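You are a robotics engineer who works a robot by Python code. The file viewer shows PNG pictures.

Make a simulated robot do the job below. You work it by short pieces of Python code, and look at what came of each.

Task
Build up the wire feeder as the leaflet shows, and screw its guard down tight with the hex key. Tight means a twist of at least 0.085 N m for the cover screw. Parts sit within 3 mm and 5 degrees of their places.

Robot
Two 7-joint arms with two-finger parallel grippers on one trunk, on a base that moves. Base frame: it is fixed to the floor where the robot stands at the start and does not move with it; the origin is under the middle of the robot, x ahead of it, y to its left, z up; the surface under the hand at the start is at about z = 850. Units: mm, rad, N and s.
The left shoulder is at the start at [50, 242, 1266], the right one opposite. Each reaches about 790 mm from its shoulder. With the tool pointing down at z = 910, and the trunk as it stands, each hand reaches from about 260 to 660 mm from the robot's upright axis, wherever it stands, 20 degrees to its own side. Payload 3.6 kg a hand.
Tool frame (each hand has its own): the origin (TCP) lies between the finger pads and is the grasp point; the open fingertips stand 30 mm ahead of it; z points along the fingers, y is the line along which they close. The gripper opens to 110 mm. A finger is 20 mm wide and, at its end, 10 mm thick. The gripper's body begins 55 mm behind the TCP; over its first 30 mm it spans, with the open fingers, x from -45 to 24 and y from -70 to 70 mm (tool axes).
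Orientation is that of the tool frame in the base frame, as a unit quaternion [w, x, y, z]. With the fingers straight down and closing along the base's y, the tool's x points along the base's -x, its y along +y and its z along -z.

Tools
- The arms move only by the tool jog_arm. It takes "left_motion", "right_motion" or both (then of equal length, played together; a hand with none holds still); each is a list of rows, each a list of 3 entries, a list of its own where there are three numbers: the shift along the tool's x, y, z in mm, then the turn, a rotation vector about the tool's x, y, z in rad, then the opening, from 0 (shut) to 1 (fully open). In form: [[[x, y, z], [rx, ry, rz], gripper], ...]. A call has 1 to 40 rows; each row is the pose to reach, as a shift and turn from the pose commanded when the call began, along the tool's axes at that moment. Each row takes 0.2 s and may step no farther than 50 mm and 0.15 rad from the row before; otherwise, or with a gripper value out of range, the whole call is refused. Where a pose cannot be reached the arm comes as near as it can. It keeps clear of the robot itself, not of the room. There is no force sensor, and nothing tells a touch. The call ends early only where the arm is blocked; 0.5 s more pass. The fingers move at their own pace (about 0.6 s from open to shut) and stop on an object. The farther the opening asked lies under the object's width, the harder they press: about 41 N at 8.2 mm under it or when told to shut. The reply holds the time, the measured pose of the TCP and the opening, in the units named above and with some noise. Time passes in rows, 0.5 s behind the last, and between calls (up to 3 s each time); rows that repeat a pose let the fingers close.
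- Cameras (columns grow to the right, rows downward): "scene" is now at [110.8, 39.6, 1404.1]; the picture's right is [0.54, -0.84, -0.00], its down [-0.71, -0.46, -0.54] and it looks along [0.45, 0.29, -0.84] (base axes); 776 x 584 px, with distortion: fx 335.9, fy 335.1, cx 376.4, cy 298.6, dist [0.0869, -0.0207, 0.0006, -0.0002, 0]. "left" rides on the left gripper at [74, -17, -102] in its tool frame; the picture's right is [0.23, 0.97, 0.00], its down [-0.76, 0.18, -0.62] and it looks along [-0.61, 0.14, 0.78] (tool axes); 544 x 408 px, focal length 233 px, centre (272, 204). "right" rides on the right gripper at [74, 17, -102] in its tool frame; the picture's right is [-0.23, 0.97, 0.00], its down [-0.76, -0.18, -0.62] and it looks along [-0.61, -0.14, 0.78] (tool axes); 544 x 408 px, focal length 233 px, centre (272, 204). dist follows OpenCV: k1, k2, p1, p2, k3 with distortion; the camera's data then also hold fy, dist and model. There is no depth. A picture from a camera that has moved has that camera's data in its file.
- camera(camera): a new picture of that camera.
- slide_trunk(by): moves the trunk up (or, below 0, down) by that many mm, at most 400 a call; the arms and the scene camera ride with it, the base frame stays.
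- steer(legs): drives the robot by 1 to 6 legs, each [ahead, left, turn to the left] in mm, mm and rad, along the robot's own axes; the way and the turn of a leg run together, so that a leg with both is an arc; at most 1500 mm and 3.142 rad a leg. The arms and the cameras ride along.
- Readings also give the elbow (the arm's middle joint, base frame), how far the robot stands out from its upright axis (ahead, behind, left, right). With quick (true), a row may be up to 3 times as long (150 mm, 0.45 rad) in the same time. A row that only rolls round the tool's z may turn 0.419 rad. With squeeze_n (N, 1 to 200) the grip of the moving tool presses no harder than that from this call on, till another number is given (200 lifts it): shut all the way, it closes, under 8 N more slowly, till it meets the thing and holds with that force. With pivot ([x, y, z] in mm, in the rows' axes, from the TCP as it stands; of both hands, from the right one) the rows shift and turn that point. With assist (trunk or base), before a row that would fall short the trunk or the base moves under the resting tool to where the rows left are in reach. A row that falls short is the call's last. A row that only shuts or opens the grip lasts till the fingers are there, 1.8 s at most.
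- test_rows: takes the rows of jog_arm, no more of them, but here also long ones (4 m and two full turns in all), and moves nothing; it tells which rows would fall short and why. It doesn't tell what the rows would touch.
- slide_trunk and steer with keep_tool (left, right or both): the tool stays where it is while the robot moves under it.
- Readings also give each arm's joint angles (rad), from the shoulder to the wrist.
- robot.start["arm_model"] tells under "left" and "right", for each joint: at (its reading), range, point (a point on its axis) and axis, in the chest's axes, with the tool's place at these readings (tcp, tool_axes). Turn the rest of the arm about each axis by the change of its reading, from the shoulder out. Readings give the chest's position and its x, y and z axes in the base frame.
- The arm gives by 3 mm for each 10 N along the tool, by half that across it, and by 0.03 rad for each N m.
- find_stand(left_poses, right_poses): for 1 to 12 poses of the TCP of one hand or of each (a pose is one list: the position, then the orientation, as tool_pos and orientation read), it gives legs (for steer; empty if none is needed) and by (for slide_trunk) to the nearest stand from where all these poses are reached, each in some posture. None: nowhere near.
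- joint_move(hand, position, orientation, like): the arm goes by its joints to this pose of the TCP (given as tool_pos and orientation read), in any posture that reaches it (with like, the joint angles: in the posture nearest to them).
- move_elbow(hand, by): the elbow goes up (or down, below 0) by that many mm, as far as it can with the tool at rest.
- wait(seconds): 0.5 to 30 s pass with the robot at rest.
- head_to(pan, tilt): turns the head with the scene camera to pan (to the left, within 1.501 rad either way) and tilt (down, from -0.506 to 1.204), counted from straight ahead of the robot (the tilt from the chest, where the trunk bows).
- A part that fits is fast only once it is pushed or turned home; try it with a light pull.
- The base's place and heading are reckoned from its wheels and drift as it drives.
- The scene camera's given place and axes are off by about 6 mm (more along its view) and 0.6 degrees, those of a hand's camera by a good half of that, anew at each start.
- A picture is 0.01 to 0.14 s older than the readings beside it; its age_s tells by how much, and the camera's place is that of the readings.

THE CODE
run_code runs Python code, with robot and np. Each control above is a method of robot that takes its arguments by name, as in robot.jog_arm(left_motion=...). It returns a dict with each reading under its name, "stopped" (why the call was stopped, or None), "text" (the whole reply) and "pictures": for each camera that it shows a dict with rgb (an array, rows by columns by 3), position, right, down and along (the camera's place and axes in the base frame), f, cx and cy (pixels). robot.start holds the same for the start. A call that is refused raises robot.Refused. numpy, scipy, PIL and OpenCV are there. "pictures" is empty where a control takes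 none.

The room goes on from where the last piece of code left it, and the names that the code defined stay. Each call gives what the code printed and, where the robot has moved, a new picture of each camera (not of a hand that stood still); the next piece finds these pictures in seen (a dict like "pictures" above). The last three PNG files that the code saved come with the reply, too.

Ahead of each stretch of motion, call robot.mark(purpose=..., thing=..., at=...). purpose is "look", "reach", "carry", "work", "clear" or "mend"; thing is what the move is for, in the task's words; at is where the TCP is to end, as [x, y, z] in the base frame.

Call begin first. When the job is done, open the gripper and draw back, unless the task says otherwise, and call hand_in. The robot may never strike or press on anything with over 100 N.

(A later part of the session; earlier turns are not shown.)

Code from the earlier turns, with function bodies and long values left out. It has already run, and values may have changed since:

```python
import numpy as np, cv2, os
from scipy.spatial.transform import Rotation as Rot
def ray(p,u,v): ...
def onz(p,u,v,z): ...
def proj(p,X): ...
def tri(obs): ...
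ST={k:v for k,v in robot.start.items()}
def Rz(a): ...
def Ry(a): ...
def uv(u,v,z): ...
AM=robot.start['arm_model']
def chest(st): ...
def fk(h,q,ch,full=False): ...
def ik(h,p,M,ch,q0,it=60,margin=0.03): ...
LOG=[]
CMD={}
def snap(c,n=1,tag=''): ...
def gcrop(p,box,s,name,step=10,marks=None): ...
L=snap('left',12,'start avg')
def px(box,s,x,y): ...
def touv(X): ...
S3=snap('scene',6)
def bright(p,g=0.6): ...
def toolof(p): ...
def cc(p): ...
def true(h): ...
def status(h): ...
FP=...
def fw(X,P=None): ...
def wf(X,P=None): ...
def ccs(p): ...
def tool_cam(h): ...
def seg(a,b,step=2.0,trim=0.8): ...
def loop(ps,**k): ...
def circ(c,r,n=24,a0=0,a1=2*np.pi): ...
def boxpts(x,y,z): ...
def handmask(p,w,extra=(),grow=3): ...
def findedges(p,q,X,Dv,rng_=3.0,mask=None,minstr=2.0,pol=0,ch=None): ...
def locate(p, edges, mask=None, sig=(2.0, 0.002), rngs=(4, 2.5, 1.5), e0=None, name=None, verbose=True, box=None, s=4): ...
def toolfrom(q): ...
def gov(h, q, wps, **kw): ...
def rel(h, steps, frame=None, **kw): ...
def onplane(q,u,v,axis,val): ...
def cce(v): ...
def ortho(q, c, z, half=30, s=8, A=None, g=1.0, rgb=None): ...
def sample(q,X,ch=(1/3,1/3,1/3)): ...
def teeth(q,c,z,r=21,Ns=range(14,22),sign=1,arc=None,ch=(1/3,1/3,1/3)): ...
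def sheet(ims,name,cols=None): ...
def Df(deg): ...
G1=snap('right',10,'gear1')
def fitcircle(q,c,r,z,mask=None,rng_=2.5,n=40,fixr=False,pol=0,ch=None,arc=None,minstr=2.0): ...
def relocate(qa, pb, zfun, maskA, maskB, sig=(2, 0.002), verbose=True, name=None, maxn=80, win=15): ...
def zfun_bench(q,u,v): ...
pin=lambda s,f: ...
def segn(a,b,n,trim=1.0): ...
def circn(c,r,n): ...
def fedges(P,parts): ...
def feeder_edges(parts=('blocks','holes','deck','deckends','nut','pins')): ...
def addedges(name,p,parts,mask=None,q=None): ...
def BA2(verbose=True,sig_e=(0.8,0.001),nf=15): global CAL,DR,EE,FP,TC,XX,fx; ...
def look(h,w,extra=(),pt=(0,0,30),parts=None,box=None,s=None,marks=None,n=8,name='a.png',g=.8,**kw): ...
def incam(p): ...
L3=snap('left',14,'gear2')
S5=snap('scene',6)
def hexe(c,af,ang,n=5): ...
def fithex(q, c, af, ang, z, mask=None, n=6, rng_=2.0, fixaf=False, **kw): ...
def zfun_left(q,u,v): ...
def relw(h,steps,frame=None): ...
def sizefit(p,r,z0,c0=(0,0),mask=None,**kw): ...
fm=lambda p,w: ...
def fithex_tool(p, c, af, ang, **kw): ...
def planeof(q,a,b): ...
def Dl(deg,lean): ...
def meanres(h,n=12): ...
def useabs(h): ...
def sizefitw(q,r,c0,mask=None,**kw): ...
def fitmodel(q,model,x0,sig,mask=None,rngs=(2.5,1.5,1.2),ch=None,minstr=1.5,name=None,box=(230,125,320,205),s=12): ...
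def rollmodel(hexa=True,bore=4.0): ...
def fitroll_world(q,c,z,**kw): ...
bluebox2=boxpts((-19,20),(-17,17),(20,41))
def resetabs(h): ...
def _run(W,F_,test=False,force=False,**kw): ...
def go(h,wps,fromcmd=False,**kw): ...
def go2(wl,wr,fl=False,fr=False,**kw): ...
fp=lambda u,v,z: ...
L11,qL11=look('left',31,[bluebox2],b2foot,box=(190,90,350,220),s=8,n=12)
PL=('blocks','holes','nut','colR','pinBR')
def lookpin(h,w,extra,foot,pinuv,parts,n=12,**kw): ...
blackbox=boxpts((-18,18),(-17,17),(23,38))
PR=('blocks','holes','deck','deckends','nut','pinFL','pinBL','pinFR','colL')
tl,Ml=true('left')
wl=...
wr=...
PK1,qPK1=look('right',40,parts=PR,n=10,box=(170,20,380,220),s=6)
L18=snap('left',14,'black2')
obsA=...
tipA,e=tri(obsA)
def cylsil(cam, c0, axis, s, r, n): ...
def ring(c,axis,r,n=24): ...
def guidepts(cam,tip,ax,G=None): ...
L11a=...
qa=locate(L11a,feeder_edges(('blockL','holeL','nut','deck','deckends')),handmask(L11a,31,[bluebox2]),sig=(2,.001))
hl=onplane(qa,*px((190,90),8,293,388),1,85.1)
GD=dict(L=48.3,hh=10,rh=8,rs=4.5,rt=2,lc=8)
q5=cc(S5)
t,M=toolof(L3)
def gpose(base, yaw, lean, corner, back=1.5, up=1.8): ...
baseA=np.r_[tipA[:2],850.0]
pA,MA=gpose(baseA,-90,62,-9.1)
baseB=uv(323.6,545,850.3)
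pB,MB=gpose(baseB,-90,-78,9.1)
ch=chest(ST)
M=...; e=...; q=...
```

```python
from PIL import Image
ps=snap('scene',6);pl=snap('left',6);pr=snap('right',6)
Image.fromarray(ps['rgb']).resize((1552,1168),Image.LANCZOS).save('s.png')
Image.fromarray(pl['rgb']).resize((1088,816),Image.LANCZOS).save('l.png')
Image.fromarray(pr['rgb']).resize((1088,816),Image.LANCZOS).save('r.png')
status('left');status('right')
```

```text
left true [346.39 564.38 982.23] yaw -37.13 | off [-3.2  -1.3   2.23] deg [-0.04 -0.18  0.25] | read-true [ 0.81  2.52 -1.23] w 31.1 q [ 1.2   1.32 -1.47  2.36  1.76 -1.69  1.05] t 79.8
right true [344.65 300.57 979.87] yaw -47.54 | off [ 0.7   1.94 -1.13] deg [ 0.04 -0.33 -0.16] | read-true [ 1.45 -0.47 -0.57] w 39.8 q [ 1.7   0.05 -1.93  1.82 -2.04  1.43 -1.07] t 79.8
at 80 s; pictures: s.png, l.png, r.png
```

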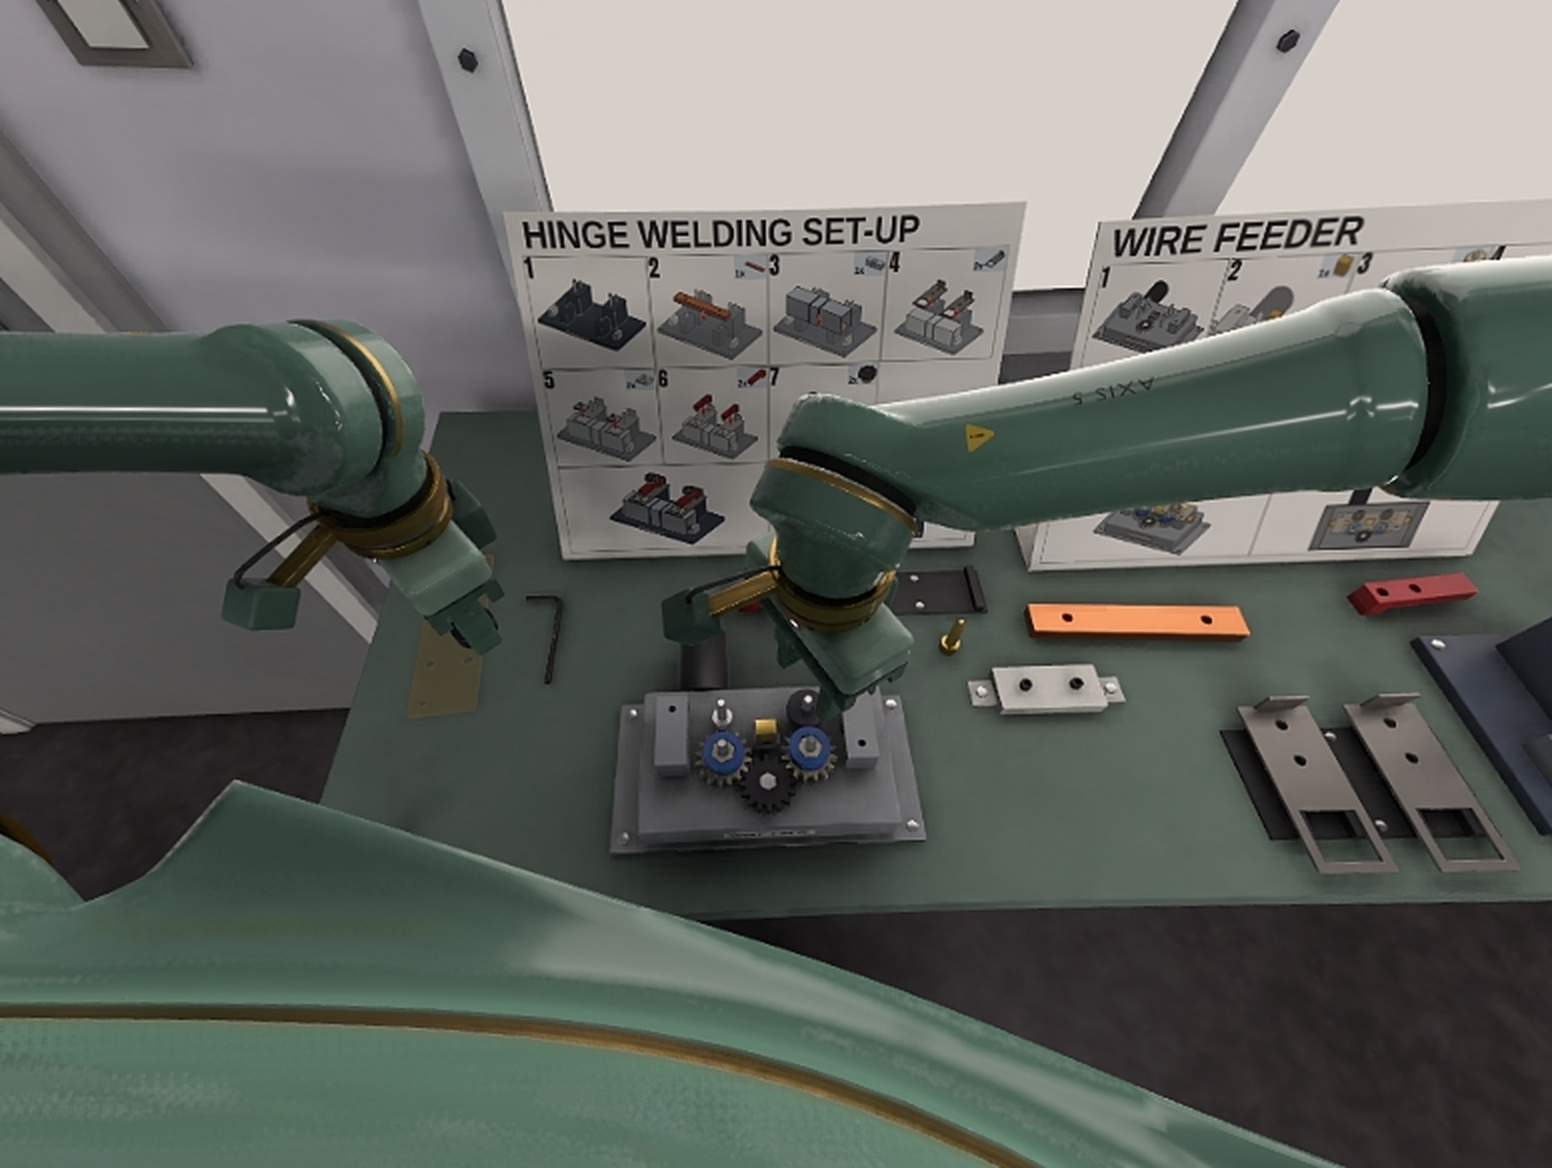

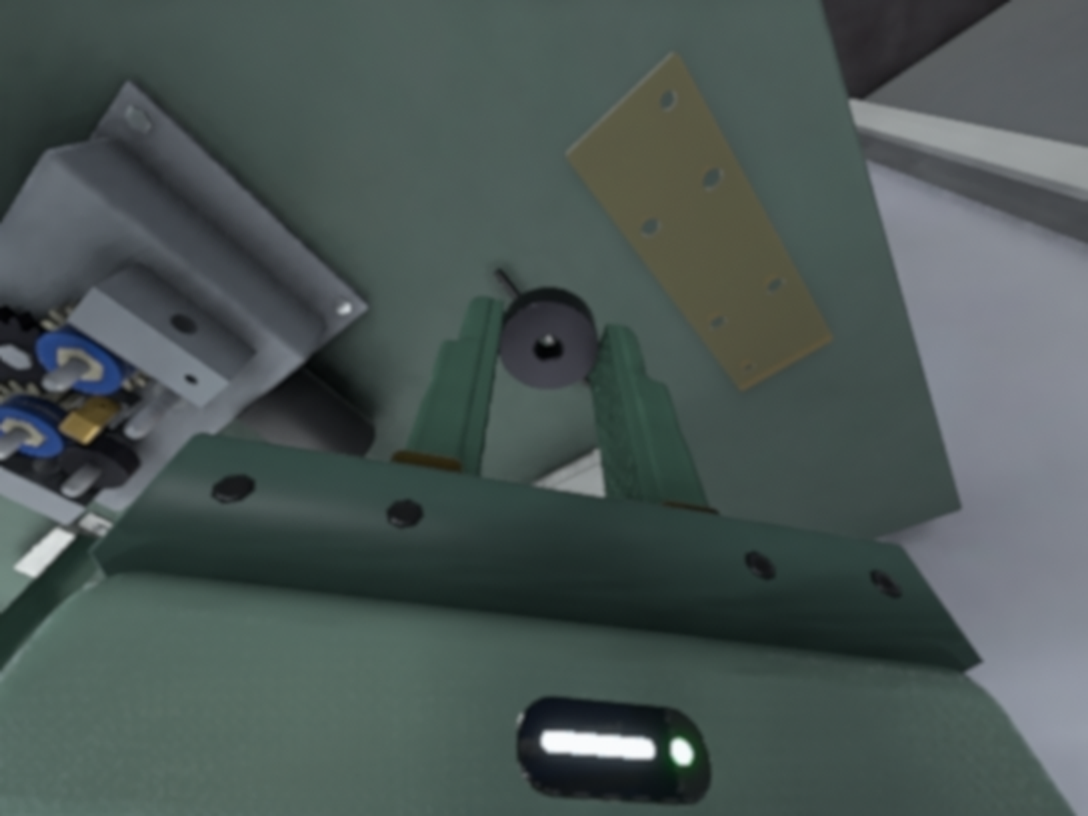

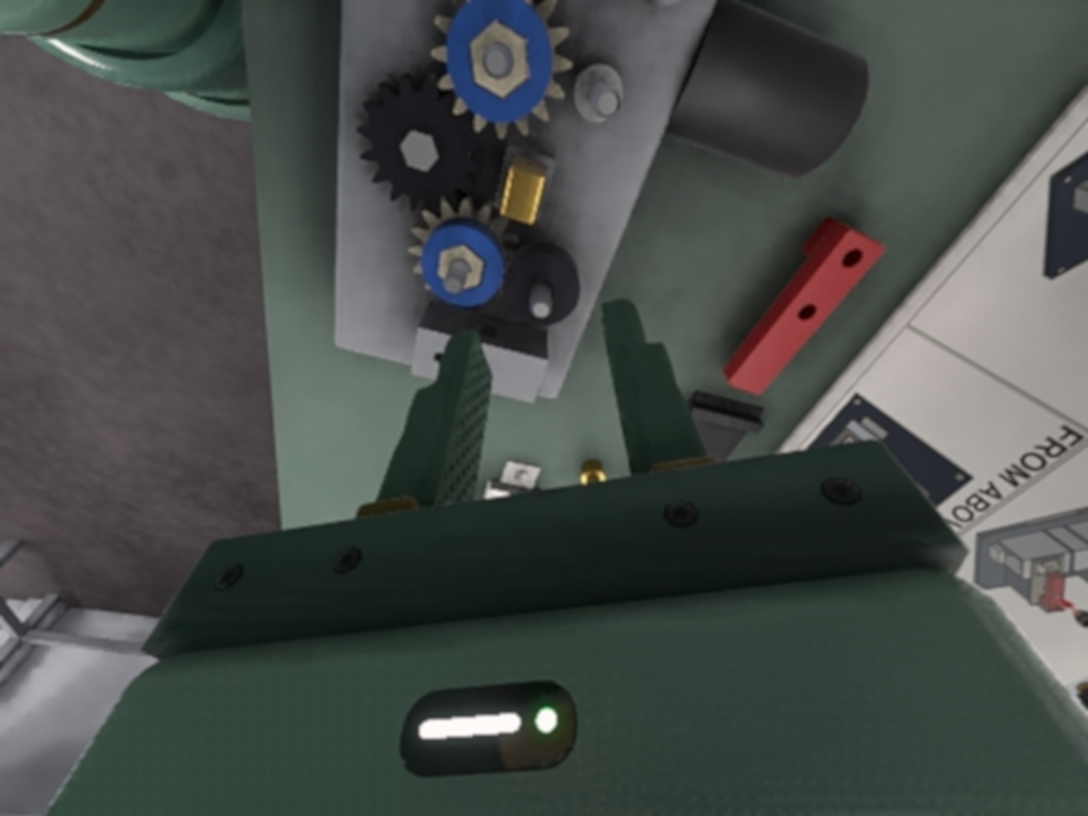

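```python
S6=ps;qS=ccs(ps)
print('baseA',baseA,touv(baseA),'pA',touv(pA));print('baseB',baseB,touv(baseB),'pB',touv(pB))
for nm,pp,z in [('cu',[(1028,604),(1243,608),(1249,630),(1028,627)],863),('holder',[(993,668),(1096,665),(1107,705),(997,708)],861),('flange',[(968,680),(970,706),(1125,701),(1120,676)],853),('rest',[(900,573),(900,613),(985,608),(975,567)],853),('tipA',[(960,621)],898.5),('pinBL',[(720,704)],925.6)]:
    print(nm,[np.round(touv(onz(qS,x/2-.25,y/2-.25,z)),0) for x,y in pp])
for x,z in [(-45,-62),(-45,-115),(-24,-55),(-24,-85)]:
    for y in (-20,20): print((x,y,z),np.round(touv(pA+MA@[x,y,z]),1),end=' ')
    print()
gcrop(bright(ps,.8),(300,230,640,440),4,'a.png',step=20)
```

```text
baseA [454.89 175.74 850.  ] [482.76  68.91 850.  ] pA [482.63  48.2  873.92]
baseB [192.71 603.83 850.3 ] [323.6 545.  850.3] pB [323.77 570.95 867.24]
cu [array([520., -12., 863.]), array([ 506., -205.,  863.]), array([ 483., -200.,  863.]), array([494.,  -5., 863.])]
holder [array([454.,  37., 861.]), array([454., -55., 861.]), array([415., -51., 861.]), array([416.,  43., 861.])]
flange [array([447.,  59., 853.]), array([422.,  63., 853.]), array([422., -73., 853.]), array([446., -77., 853.])]
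rest [array([569., 100., 853.]), array([521., 108., 853.]), array([523.,  25., 853.]), array([572.,  23., 853.])]
tipA [array([483.,  70., 898.])]
pinBL [array([401., 283., 926.])]
(-45, -20, -62) [462.1 -27.5 863.3] (-45, 20, -62) [502.1 -27.8 863.3] 
(-45, -20, -115) [461.8 -74.3 888.2] (-45, 20, -115) [501.8 -74.6 888.2] 
(-24, -20, -55) [462.2 -11.5 878.5] (-24, 20, -55) [502.2 -11.8 878.5] 
(-24, -20, -85) [462.1 -38.  892.6] (-24, 20, -85) [502.1 -38.3 892.6]
at 80 s; pictures: a.png
```

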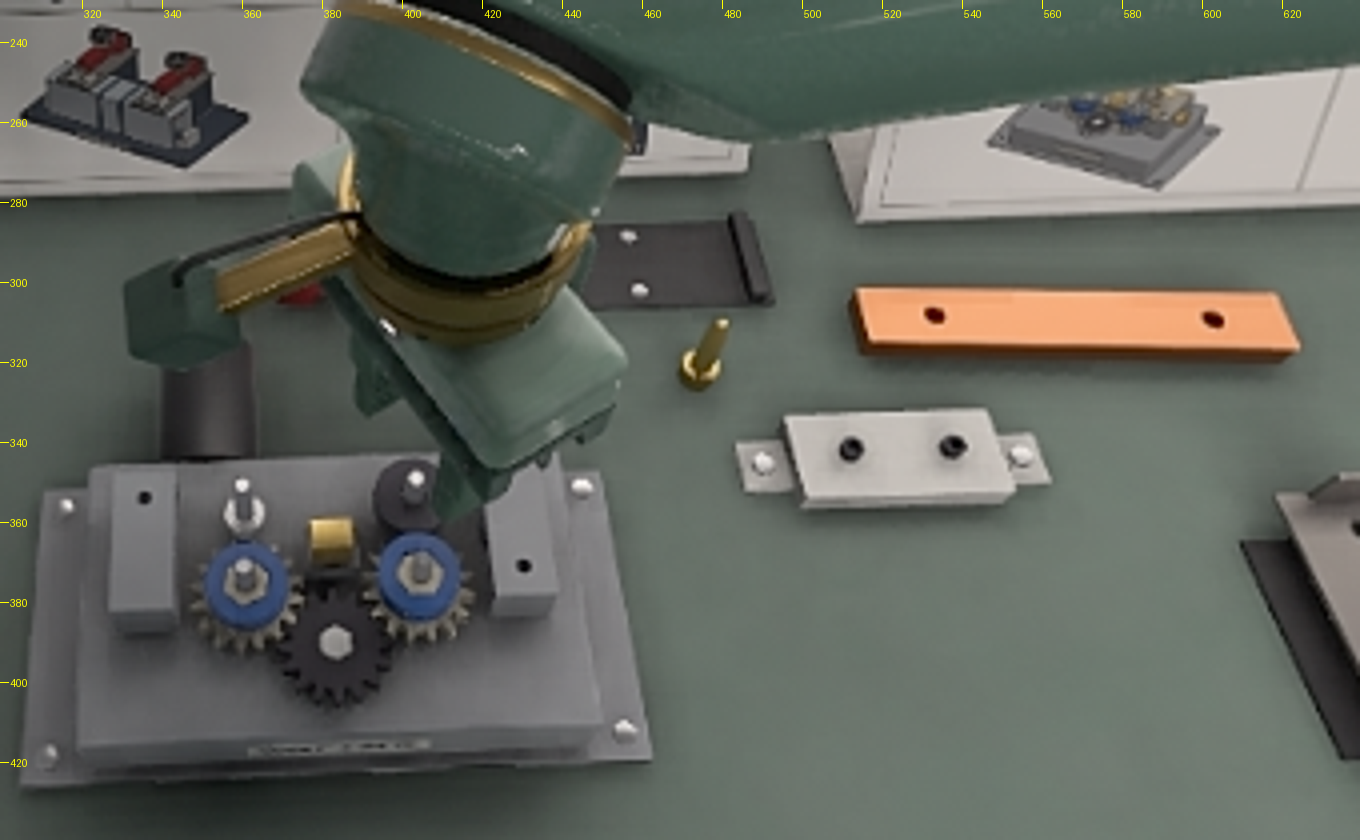

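```python
ch=chest(ST);print(np.array(AM['right']['range']).T)
def track(h,poses,q0=None,n=12,pr=True):
    q=np.array(ST[h+'_joint angles']) if q0 is None else q0;pa,Ma=fk(h,q,chest(ST))[:2];out=[]
    for pb,Mb in poses:
        rv=Rot.from_matrix(Ma.T@Mb).as_rotvec();em=0
        for s in np.linspace(0,1,n+1)[1:]:
            q,e=ik(h,pa+(pb-pa)*s,Ma@Rot.from_rotvec(rv*s).as_matrix(),chest(ST),q);em=max(em,e)
        P_,A_,pts,axs=fk(h,q,chest(ST),True)
        if pr: print('  q',np.round(q,2),'e %.3f'%em,'elbow',np.round(touv(pts[3])),'wrist',np.round(touv(pts[5])))
        pa,Ma=pb,Mb;out.append(q)
    return out
for yaw,lean in [(-90,58),(-150,62),(-160,62),(-175,62)]:
    p_,M_=gpose(baseA,yaw,lean,-9.1);print(yaw,lean)
    track('right',[(p_+[0,0,110],M_),(p_,M_),(p_+[0,0,90],M_),(fw([0,-130,935]),Dl(-90,lean-90))])
    test=go('right',[dict(p=p_+[0,0,110],M=M_),dict(p=p_)],test=True)
```

```text
[[-1.15 -0.4  -2.57  0.03 -2.86 -2.86 -3.  ]
 [ 2.97  2.57  2.57  2.51  2.86  2.86  3.  ]]
-90 58
  q [ 1.22  0.64 -1.47  1.34 -1.19  1.33 -1.95] e 0.000 elbow [ 212. -188. 1160.] wrist [ 482. -111. 1086.]
  q [ 1.06  0.47 -1.5   0.99 -1.18  1.36 -2.23] e 0.000 elbow [ 227. -144. 1110.] wrist [ 482. -111.  976.]
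  q [ 1.19  0.62 -1.48  1.3  -1.19  1.33 -1.99] e 0.000 elbow [ 214. -182. 1151.] wrist [ 482. -111. 1066.]
  q [ 1.73 -0.1  -2.23  1.77 -2.2   1.76 -0.58] e 0.000 elbow [ 347.   -5. 1276.] wrist [ 386.  219. 1096.]
[12] every row is in reach
-150 62
  q [ 0.7   0.86 -1.15  2.1  -2.83  0.61  0.34] e 0.000 elbow [  95. -206. 1096.] wrist [ 319.  -24. 1073.]
  q [ 0.51  0.73 -1.13  1.79 -2.83  0.33  0.26] e 0.000 elbow [  82. -168. 1048.] wrist [319. -24. 963.]
  q [ 0.62  0.83 -1.09  2.05 -2.81  0.58  0.27] e 0.000 elbow [  87. -196. 1080.] wrist [ 319.  -24. 1053.]
  q [ 1.55  0.06 -2.02  1.81 -2.5   2.01 -0.75] e 0.000 elbow [ 332.  -49. 1225.] wrist [ 386.  207. 1103.]
[17] every row is in reach
-160 62
  q [ 0.04  0.35 -0.32  2.15 -2.83  1.09 -0.51] e 0.114 elbow [ 18. -50. 973.] wrist [ 292.  -19. 1059.]
  q [-0.04  0.14 -0.29  1.85 -2.73  0.82 -0.81] e 0.106 elbow [ 16.  17. 959.] wrist [305.   6. 963.]
  q [ 0.03  0.35 -0.39  2.1  -2.83  0.97 -0.48] e 0.080 elbow [ 16. -46. 972.] wrist [ 294.   -4. 1039.]
  q [ 1.74 -0.06 -2.21  1.81 -2.18  1.69 -0.56] e 0.184 elbow [ 344.  -19. 1279.] wrist [ 386.  207. 1103.]
[18] right hand would fall short: row 13, 14, 15, 16, 17, 18 (row 13: joint 5 at its end (1 is at the shoulder); short by 5.0 mm and 0.07 rad; another posture of the arm reaches the last pose; with assist the robot looks for a place from which the rows are in reach)
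-175 62
  q [-0.21 -0.37  0.03  2.11 -2.83  1.02 -1.22] e 0.476 elbow [ 23. 173. 983.] wrist [ 272.   29. 1015.]
  q [-0.19 -0.37  0.03  1.85 -2.83  0.82 -1.21] e 0.198 elbow [ 29. 171. 982.] wrist [289.  47. 949.]
  q [-0.21 -0.37  0.02  2.07 -2.83  0.98 -1.22] e 0.182 elbow [ 23. 173. 983.] wrist [ 275.   33. 1004.]
  q [-0.86 -0.37 -0.01  2.21 -2.83  0.48 -2.97] e 1.086 elbow [-128.  229. 1075.] wrist [ 98.  93. 956.]
[19] right hand would fall short: row 10, 11, 12, 13, 14, 15, 16, 17, 18, 19 (row 10: joint 5 at its end (1 is at the shoulder); short by 5.0 mm and 0.07 rad; another posture of the arm reaches the last pose; with assist the robot looks for a place from which the rows are in reach)
at 80 s; pictures: scene
```

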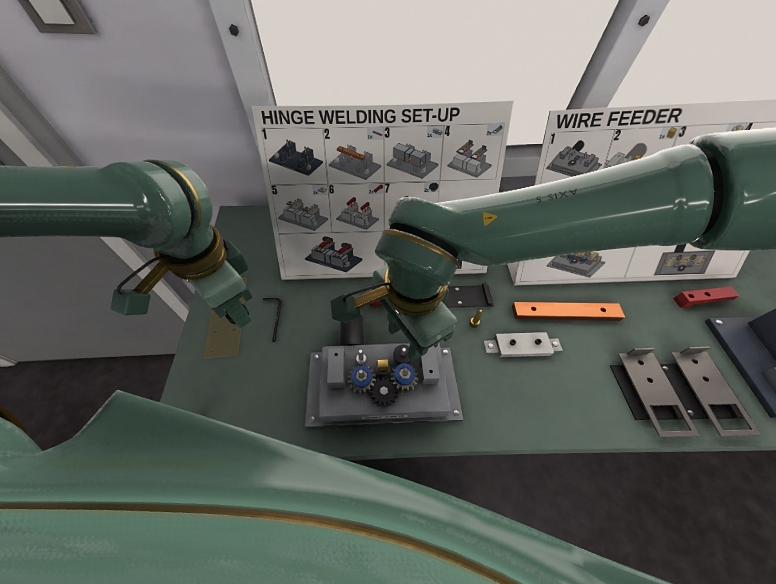

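```python
pA,MA=gpose(baseA,-98,58,-9.1);fA=MA[:,2]*[1,1,0];fA/=np.linalg.norm(fA)
k2foot=np.array([-0.55,-0.05,35.5]);Mk2=Df(-60)
tgt=fw([16.5,34,FP['zp']+6])-Mk2@k2foot
useabs('left');useabs('right')
wl=[dict(p=fw([38,105,985]),M=Df(-56),n=6),dict(p=tgt+[0,0,6]+Rz(FP['a'])@[2,10,0],M=Mk2,n=3),dict(p=tgt,n=2)]
hovA=pA-20*fA+[0,0,48]
wr=[dict(p=hovA+[0,0,25]+20*fA,M=MA,g=0.29,n=9),dict(p=hovA,n=2)]
go2(wl,wr,True,True,test=True)
robot.mark(purpose='carry',thing='second black roll',at=[float(a) for a in tgt])
go2(wl,wr,True,True)
L19,qL19=lookpin('left',31.1,[blackbox],k2foot,(16.5,34),PL,box=(170,90,380,250),marks=[[16.5,34,FP['zp']],[-16.5,34,FP['zp']],[16.5,-34,FP['zp']],[17.1,73,915.1]])
A1=snap('right',10);gcrop(bright(A1,.8),(190,90,380,250),6,'b.png',marks=proj(ccs(A1),guidepts(ccs(A1)['position'],tipA,[0,0,1])))
```

```text
[11, 11] every row is in reach
left true [328.57 367.62 965.56] yaw -46.93 | off [-0.46  1.77 -1.53] deg [-0.09  0.19  0.45] | read-true [ 0.43 -0.92  0.04] w 31.1 q [ 1.31  0.59 -1.63  2.21  1.78 -1.87  1.53] t 82.6
     abs residual [-0.94 -1.4   0.74]
right true [459.   138.79 923.73] yaw -85.14 | off [0.96 2.03 0.31] deg [0.06 0.22 0.24] | read-true [-0.3   0.41  0.07] w 32.0 q [ 1.07  0.65 -1.41  1.27 -1.19  1.21 -1.97] t 82.6
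     abs residual [0.63 3.73 1.48]
locate: n 117 med|r| 0.26 e [ 0.27 -2.16 -0.27] [-0.01 -0.    0.01]
point in feeder frame [ 16.12  33.61 929.81] yaw rel -59.54 lean [-0.2  -0.06]
  pin top seen at [ 20.18  29.67 925.6 ]
at 83 s; pictures: scene, right, left, a.png, b.png
```

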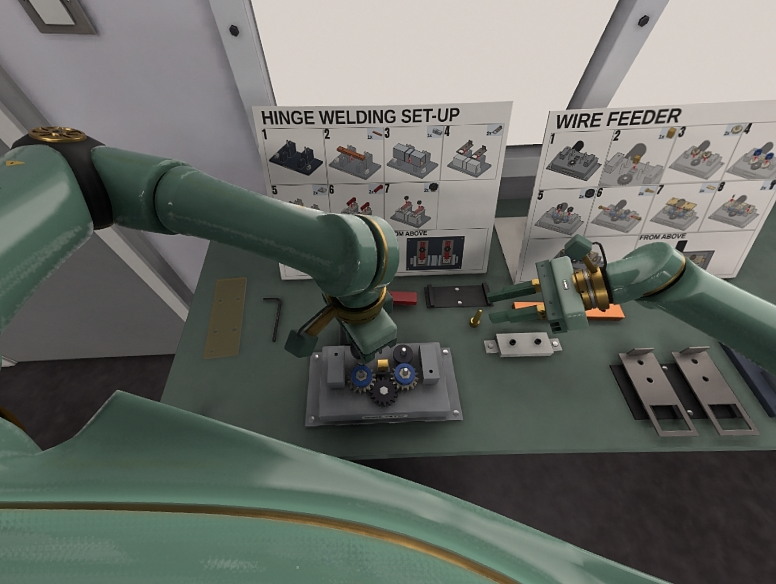

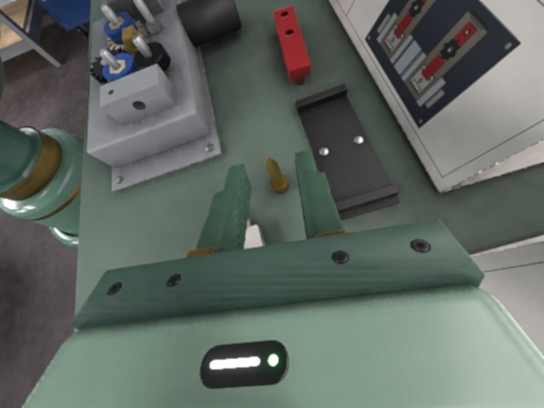

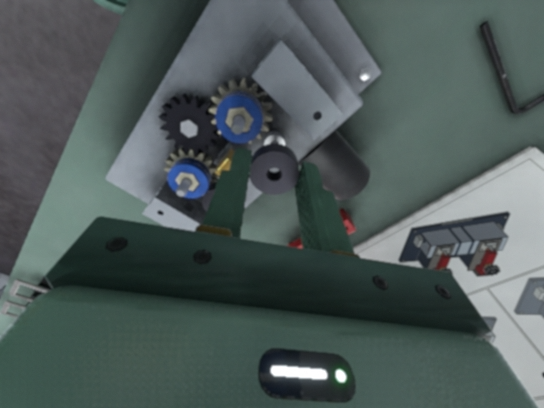

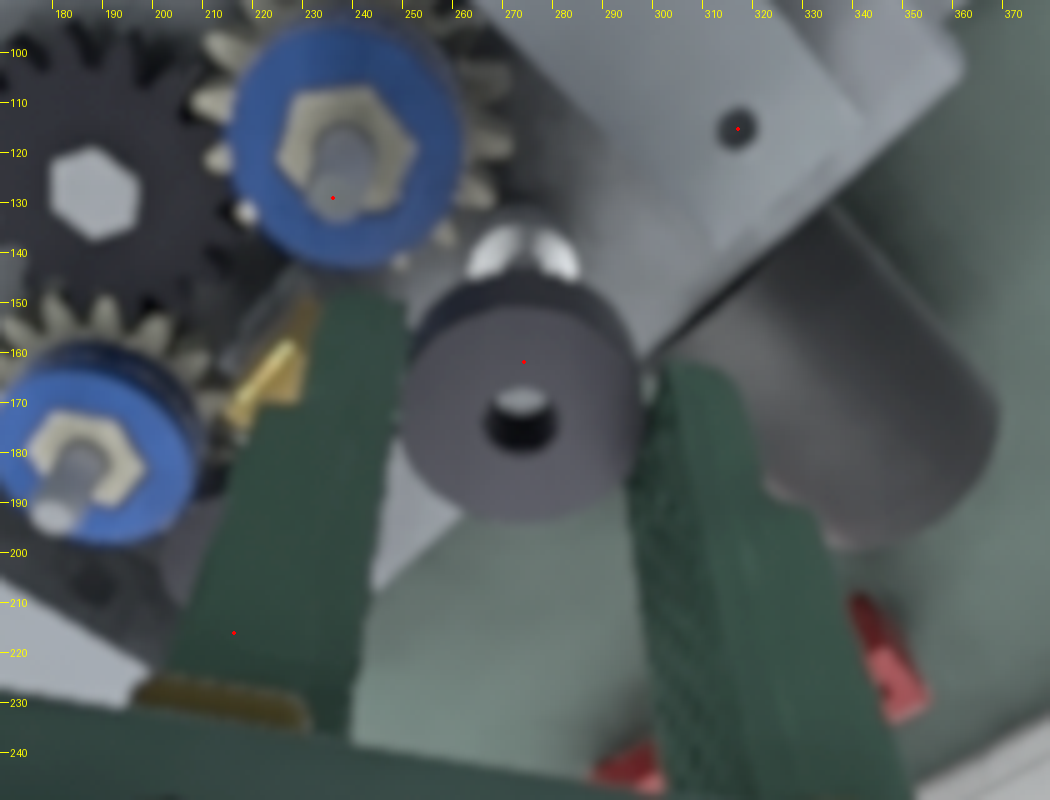

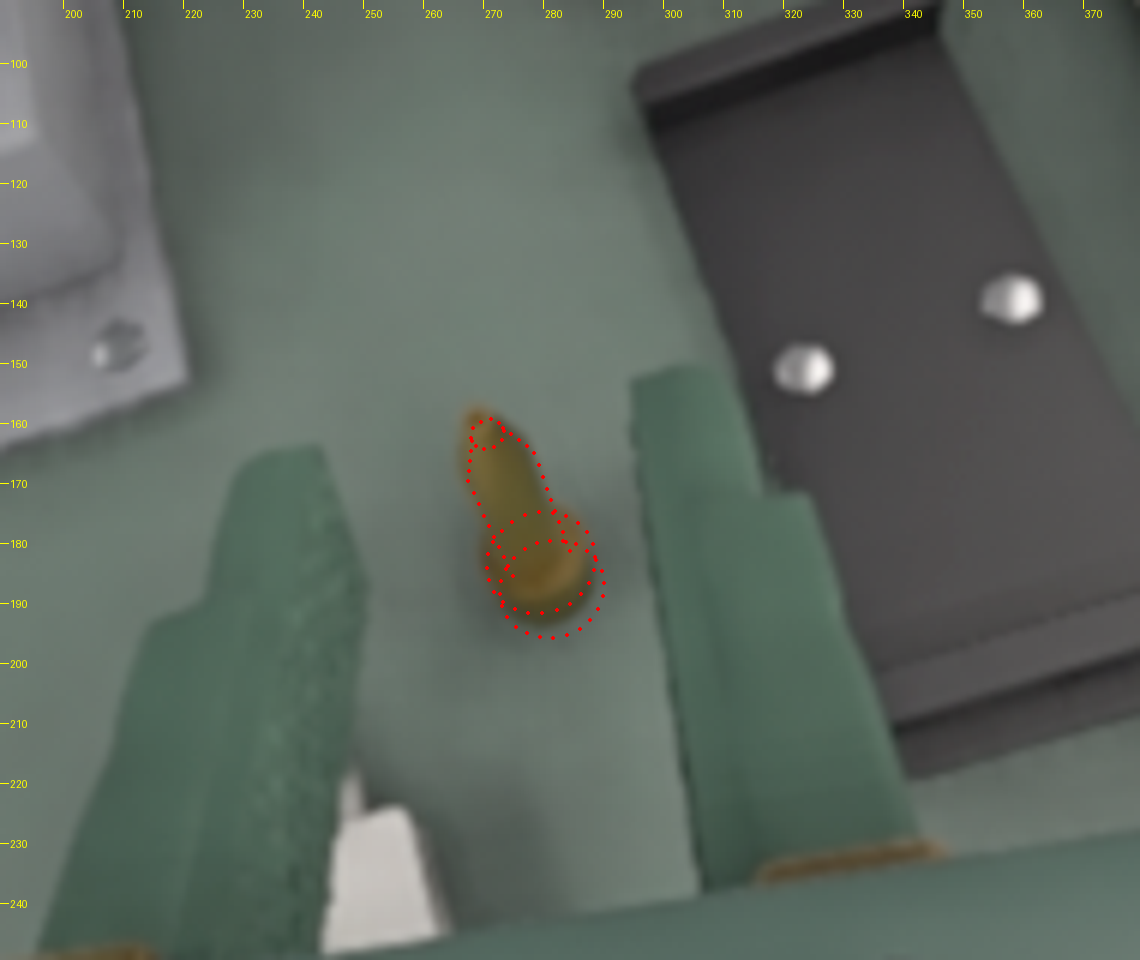

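```python
t,M=toolfrom(qL19);d=np.array([16.5,34,FP['zp']+1.2])-wf(t+M@k2foot)
print(d)
robot.mark(purpose='carry',thing='second black roll',at=[float(a) for a in fw([16.5,34,941])])
rel('left',[dict(d=d,n=1)])
L20,qL20=look('left',31.1,[blackbox],k2foot,parts=PL,n=12,box=(170,90,380,250),marks=[[16.5,34,FP['zp']],[-16.5,34,FP['zp']],[16.5,-34,FP['zp']],[17.1,73,915.1]])
```

```text
[ 0.38  0.39 -3.01]
left true [328.64 366.16 962.85] yaw -46.97 | off [-0.67 -0.16 -1.23] deg [-0.16  0.24  0.41] | read-true [ 1.96 -0.26 -1.05] w 31.1 q [ 1.3   0.59 -1.64  2.21  1.77 -1.86  1.52] t 83.1
     abs residual [-1.16 -3.34  1.04]
locate: n 119 med|r| 0.20 e [ 0.79 -1.08 -0.34] [-0.01 -0.01  0.02]
point in feeder frame [ 16.59  33.09 927.02] yaw rel -59.57 lean [-0.27 -0.11]
at 83 s; pictures: scene, a.png
```

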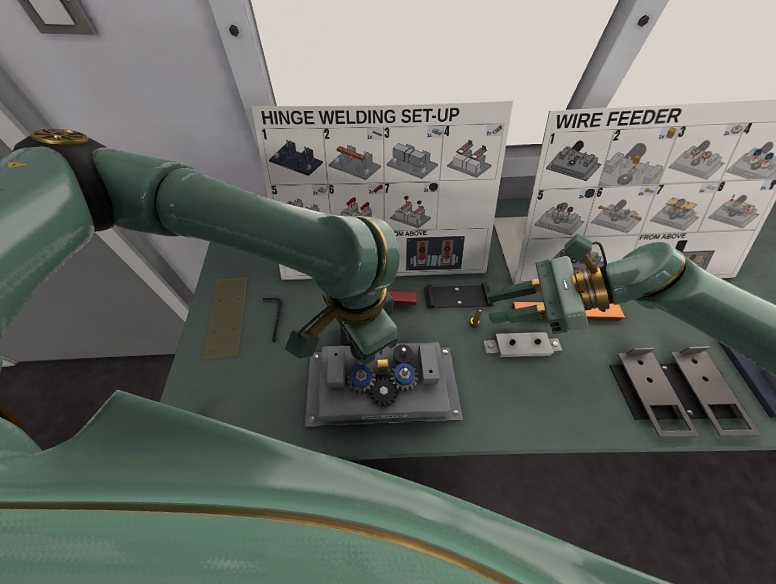

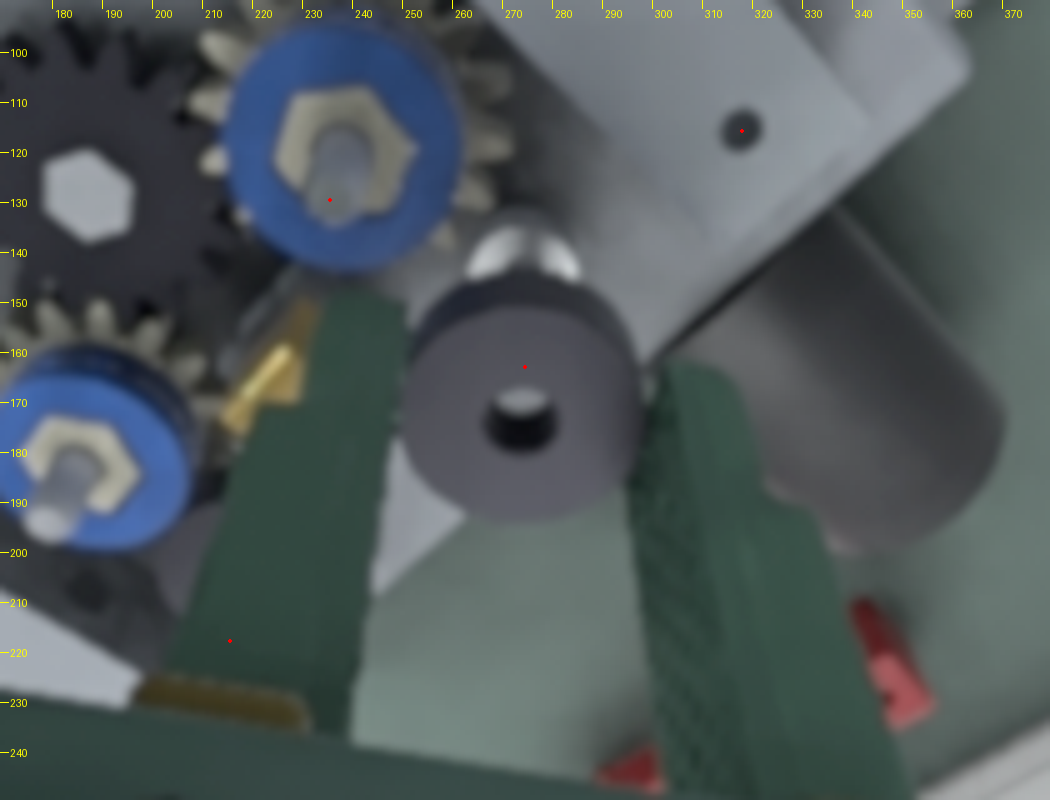

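```python
rel('left',[dict(d=(0,0.8,-0.6),n=1),dict(d=(0,0.8,-8),n=2)])
L21,qL21=look('left',31.1,[blackbox],k2foot,parts=PL,n=12,box=(170,90,380,250),marks=[[16.5,34,FP['zp']],[-16.5,34,FP['zp']],[16.5,-34,FP['zp']],[17.1,73,915.1]])
```

```text
left true [328.9  366.63 956.7 ] yaw -46.95 | off [-0.23 -0.47  0.61] deg [-0.08  0.33  0.43] | read-true [ 2.1   0.07 -1.4 ] w 31.1 q [ 1.28  0.59 -1.64  2.2   1.75 -1.85  1.51] t 84.0
     abs residual [-0.74 -3.71  2.88]
locate: n 113 med|r| 0.24 e [ 0.24 -0.71 -0.74] [-0.03 -0.01 -0.01]
point in feeder frame [ 16.42  33.95 920.49] yaw rel -59.58 lean [-0.34 -0.04]
at 84 s; pictures: scene, left, a.png
```

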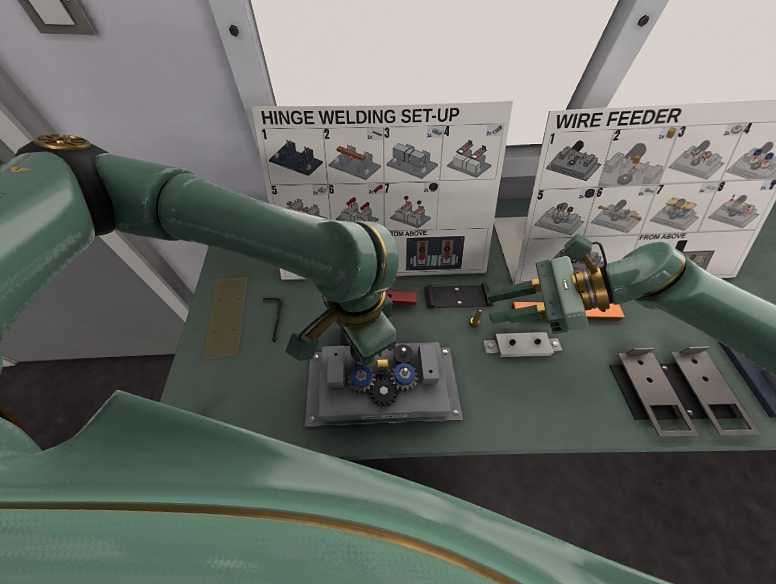

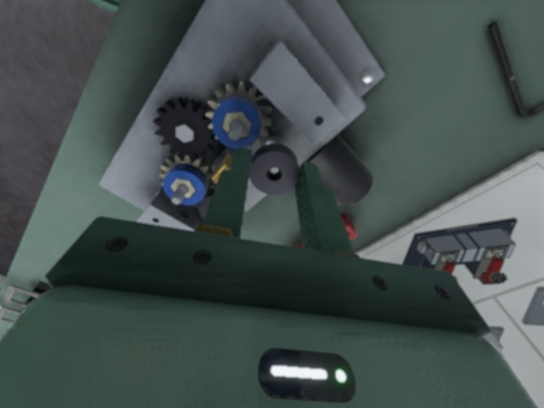

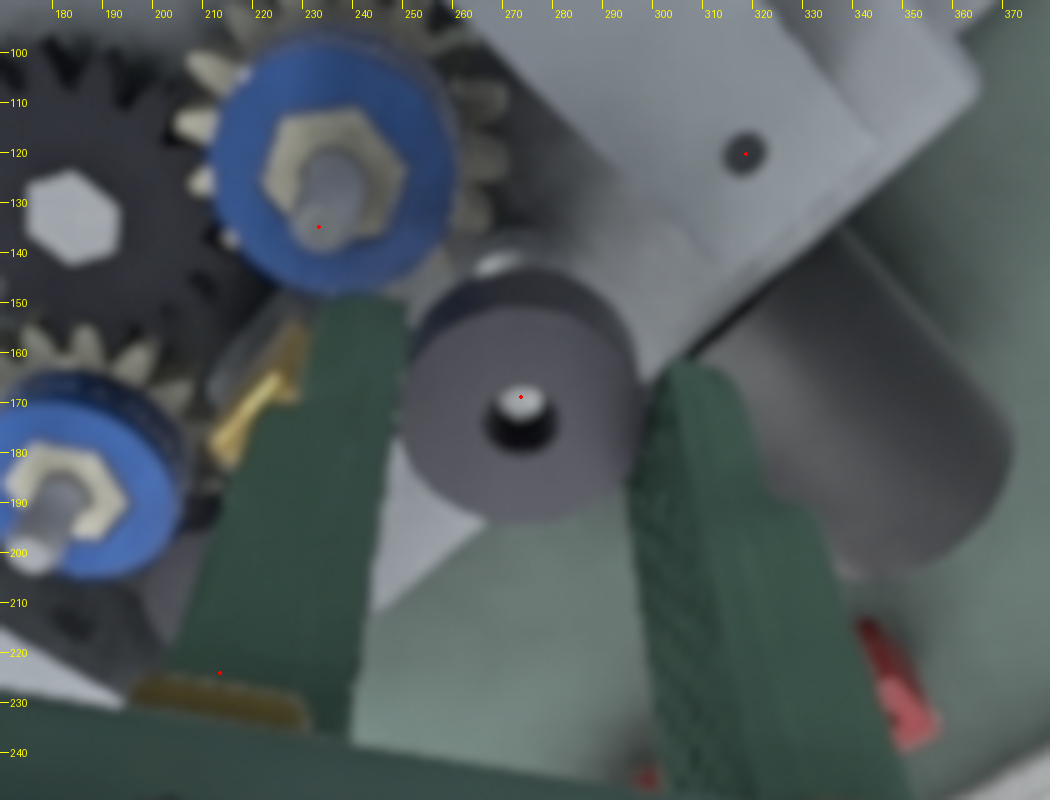

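```python
rel('left',[dict(d=(0,0,-14.3),n=2)])
L22,qL22=look('left',31.1,[blackbox],k2foot,parts=PL,n=8)
z=wf(toolfrom(qL22)[0]+toolfrom(qL22)[1]@k2foot)[2]
if z<908.5:
    robot.mark(purpose='clear',thing='second black roll',at=[float(a) for a in fw([16.5,34,980])])
    rel('left',[dict(g=0.325,n=1),dict(n=1),dict(d=(0,0,38),n=2)])
    L23,qL23=look('left',36,parts=PL,n=10,box=(150,70,380,250),s=5)
S7=snap('scene',8);gcrop(bright(S7,.8),(300,320,460,430),8,'b.png')
```

```text
left true [329.13 366.16 941.95] yaw -46.96 | off [-0.   -0.94  0.16] deg [0.   0.14 0.42] | read-true [0.47 0.74 0.15] w 31.1 q [ 1.25  0.59 -1.65  2.18  1.7  -1.84  1.49] t 84.8
     abs residual [-0.53 -4.28  2.43]
locate: n 84 med|r| 0.20 e [-0.6  -0.68 -0.54] [-0.02  0.    0.06]
point in feeder frame [ 15.9   33.76 905.92] yaw rel -59.52 lean [-0.14  0.01]
left true [327.33 366.16 979.15] yaw -47.15 | off [-1.8  -0.94 -0.64] deg [0.01 0.22 0.23] | read-true [1.97 1.04 0.15] w 36.2 q [ 1.35  0.59 -1.64  2.24  1.83 -1.87  1.54] t 86.3
     abs residual [-2.26 -4.01  1.63]
locate: n 122 med|r| 0.20 e [ 0.57 -0.44 -0.28] [-0.03 -0.    0.02]
point in feeder frame [ 15.04  34.6  948.88] yaw rel -59.76 lean [-0.22  0.03]
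at 86 s; pictures: scene, left, a.png, b.png
```

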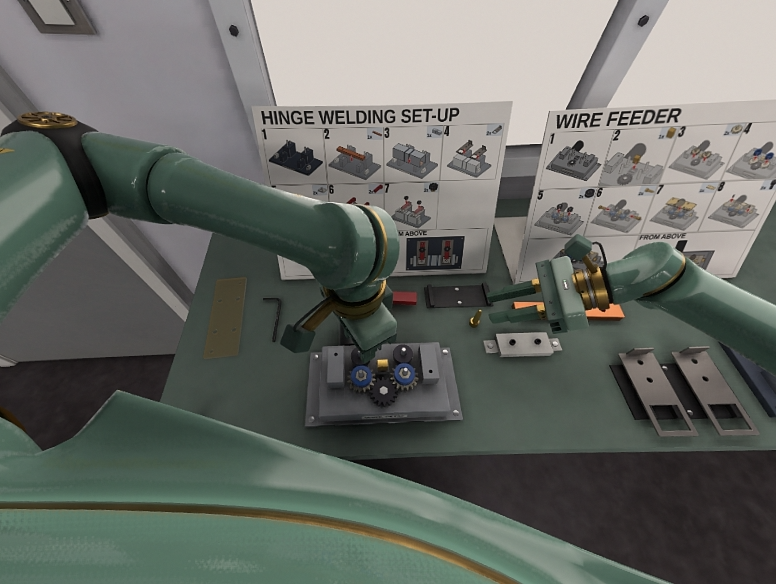

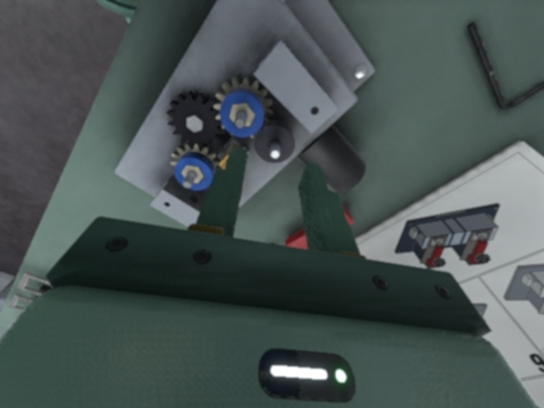

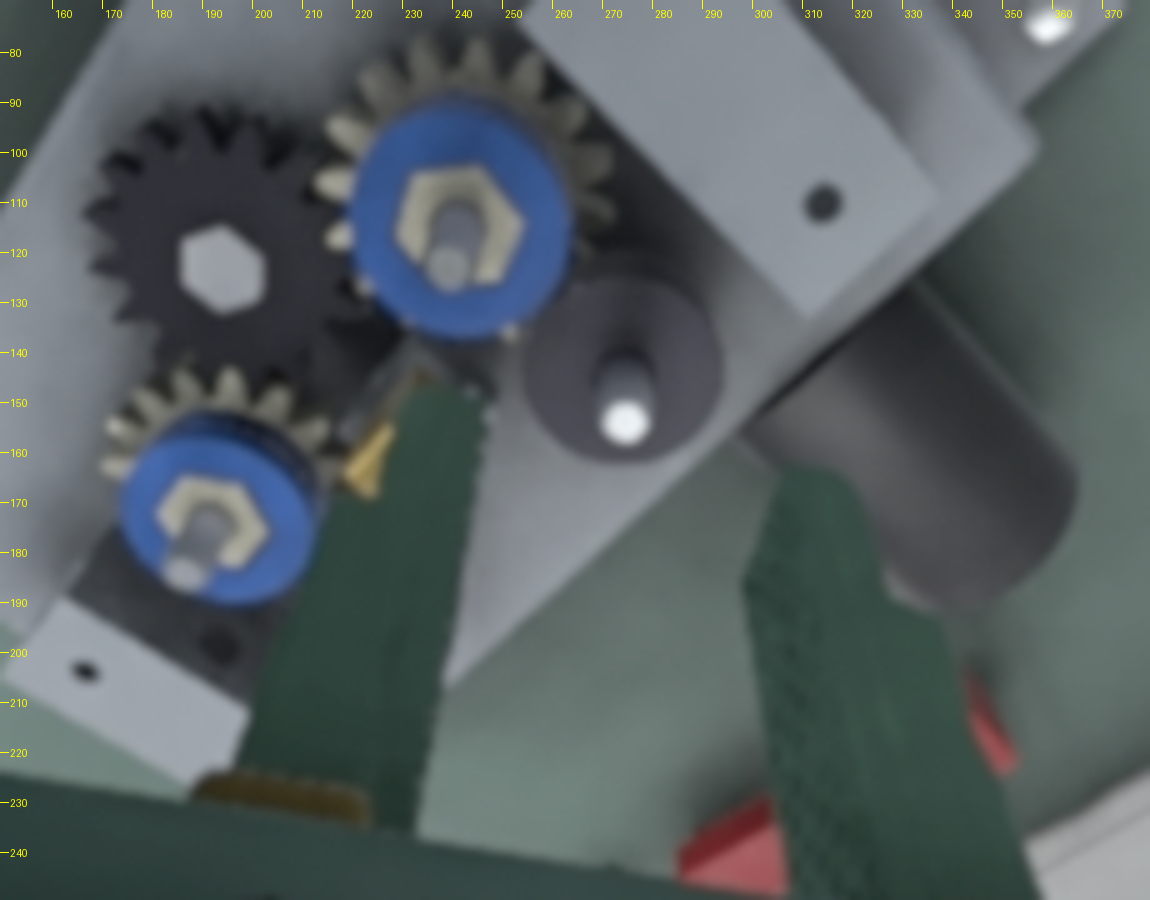

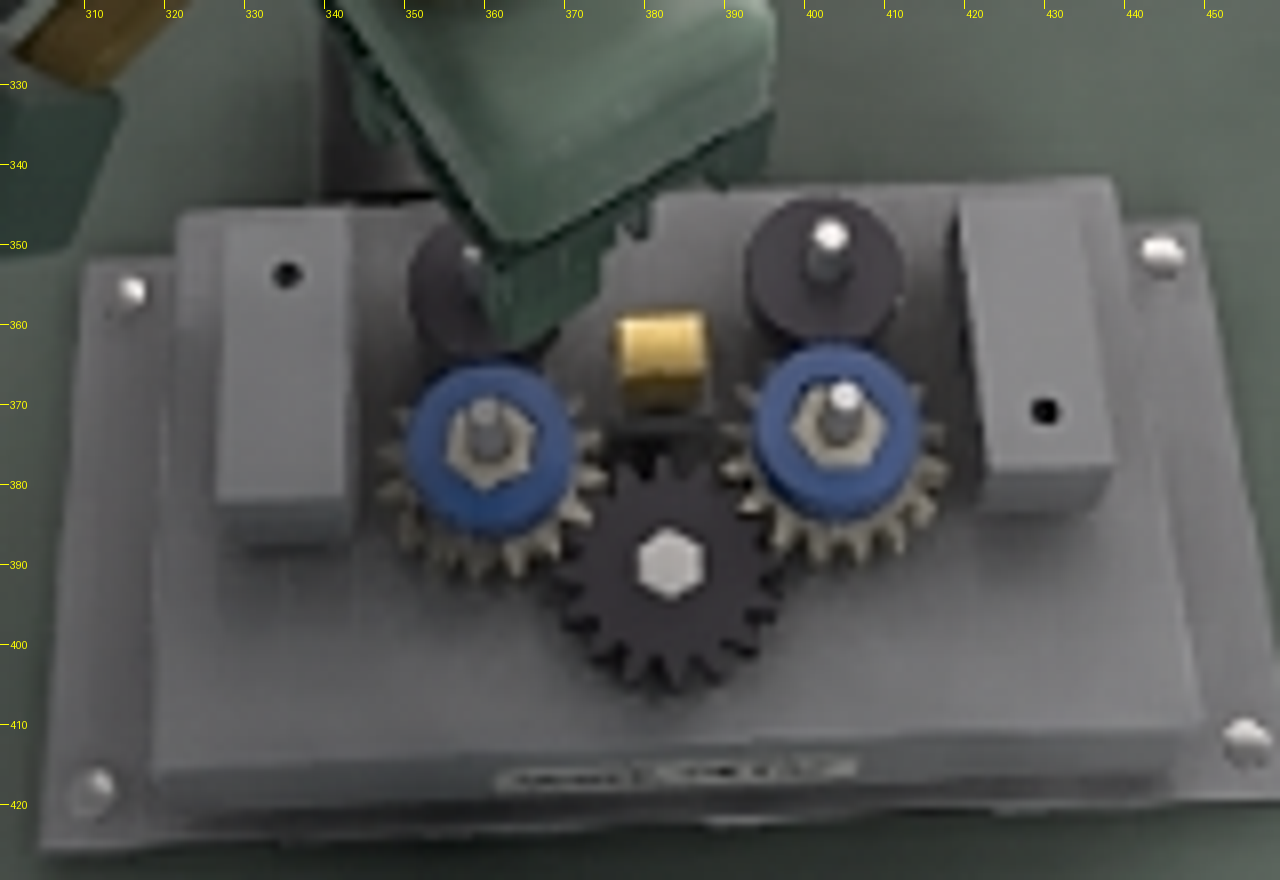

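```python
for z in (907,909.1,911):
    c,r,n,m=fitcircle(qL23,fw([16.5,34,0]),15.8,z,mask=fm(L23,36));print(z,wf(c),r,n,m)
A1=snap('right',16)
qA1=locate(A1,feeder_edges(('blockR','holeR','pinBR','pinFR','blockL')),handmask(A1,32),sig=(2,.002),name='a.png',box=(60,0,240,150),s=7)
def guidemodel(cam,ax0=(0,0,1)):
    ax0=np.array(ax0,float)
    def m(x):
        b=np.array(x[:3]);G=dict(GD,L=x[3],rh=x[4],hh=x[5],rs=x[6]);ax=ax0
        return guide_edges(cam,b,ax,G)
    return m
def guide_edges(cam,b,ax,G):
    # visible outline of a guide: shank sides, cone sides, tip ring, head rings
    X=[];Dv=[];ax=np.array(ax,float)/np.linalg.norm(ax)
    S_=cylsil(cam,b,ax,np.linspace(G['hh']+G.get('s0',12),G['L']-G['lc']-1,9),[G['rs']]*9,0);X.append(S_);Dv.append(np.tile(ax,(len(S_),1)))
    S_=cylsil(cam,b,ax,np.linspace(2,G['hh']-2,3),[G['rh']]*3,0);X.append(S_);Dv.append(np.tile(ax,(len(S_),1)))
    v=cam-b;v=v-ax*(v@ax);v/=np.linalg.norm(v);w=np.cross(ax,v);above=(cam-b)@ax>G['hh']/2
    def arc(c,r,a0,a1,n):
        t=np.radians(np.linspace(a0,a1,n));X.append(c+r*(np.outer(np.cos(t),v)+np.outer(np.sin(t),w)));Dv.append(np.outer(-np.sin(t),v)+np.outer(np.cos(t),w))
    if above:
        arc(b,G['rh'],-75,75,11);arc(b+ax*G['hh'],G['rh'],-80,80,11);arc(b+ax*G['hh'],G['rh'],90,130,4);arc(b+ax*G['hh'],G['rh'],-130,-90,4);arc(b+ax*G['L'],G['rt'],120,240,5)
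    else:
        arc(b,G['rh'],0,345,24);arc(b+ax*G['hh'],G['rh'],-75,75,11);arc(b+ax*G['L'],G['rt'],-60,60,5)
    return np.concatenate(X),np.concatenate(Dv)
xA=fitmodel(qA1,guidemodel(qA1['position']),[*baseA,48.3,8,10,4.5],[3,3,1,1.5,.4,1.5,.3],name='b.png',box=(250,145,310,205),s=16)
print(touv(xA[:3]),wf(xA[:3]),toolfrom(qA1)[0],true('right')[0])
obs=[(cce('S'),120+119/8-.5,150+987/8-.5),(cce('S3'),20+163/14-.5,330+180/14-.5),(cce('L'),455+585/14-.5,15+310/14-.5)]
X,e=tri(obs);print(touv(X),e,[touv(onz(p,u,v,898.5)) for p,u,v in obs])
```

```text
907 [ 16.91  33.19 907.  ] 15.892811057465202 38 0.16295460982368137
909.1 [ 16.26  33.86 909.1 ] 15.701944416566533 38 0.16025815619871242
911 [ 15.67  34.46 911.  ] 15.52929890455339 38 0.15850073328556036
locate: n 87 med|r| 0.16 e [ 1.6  -3.28  0.71] [ 0.05  0.04 -0.05]
fit [455.28 174.83 849.96  48.23   7.85  10.73   4.72] sd [0.16 0.46 0.97 0.42 0.08 0.38 0.06] n 59 med 0.08
[482.94  67.93 849.96] [  97.74 -179.5   849.96] [460.66 135.24 924.35] [459.11 138.41 923.59]
[325.29 545.87 896.81] [0.6, 0.3, 0.3] [array([324.36, 543.28, 898.5 ]), array([324.91, 544.42, 898.5 ]), array([325.05, 544.92, 898.5 ])]
at 86 s; pictures: a.png, b.png
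```

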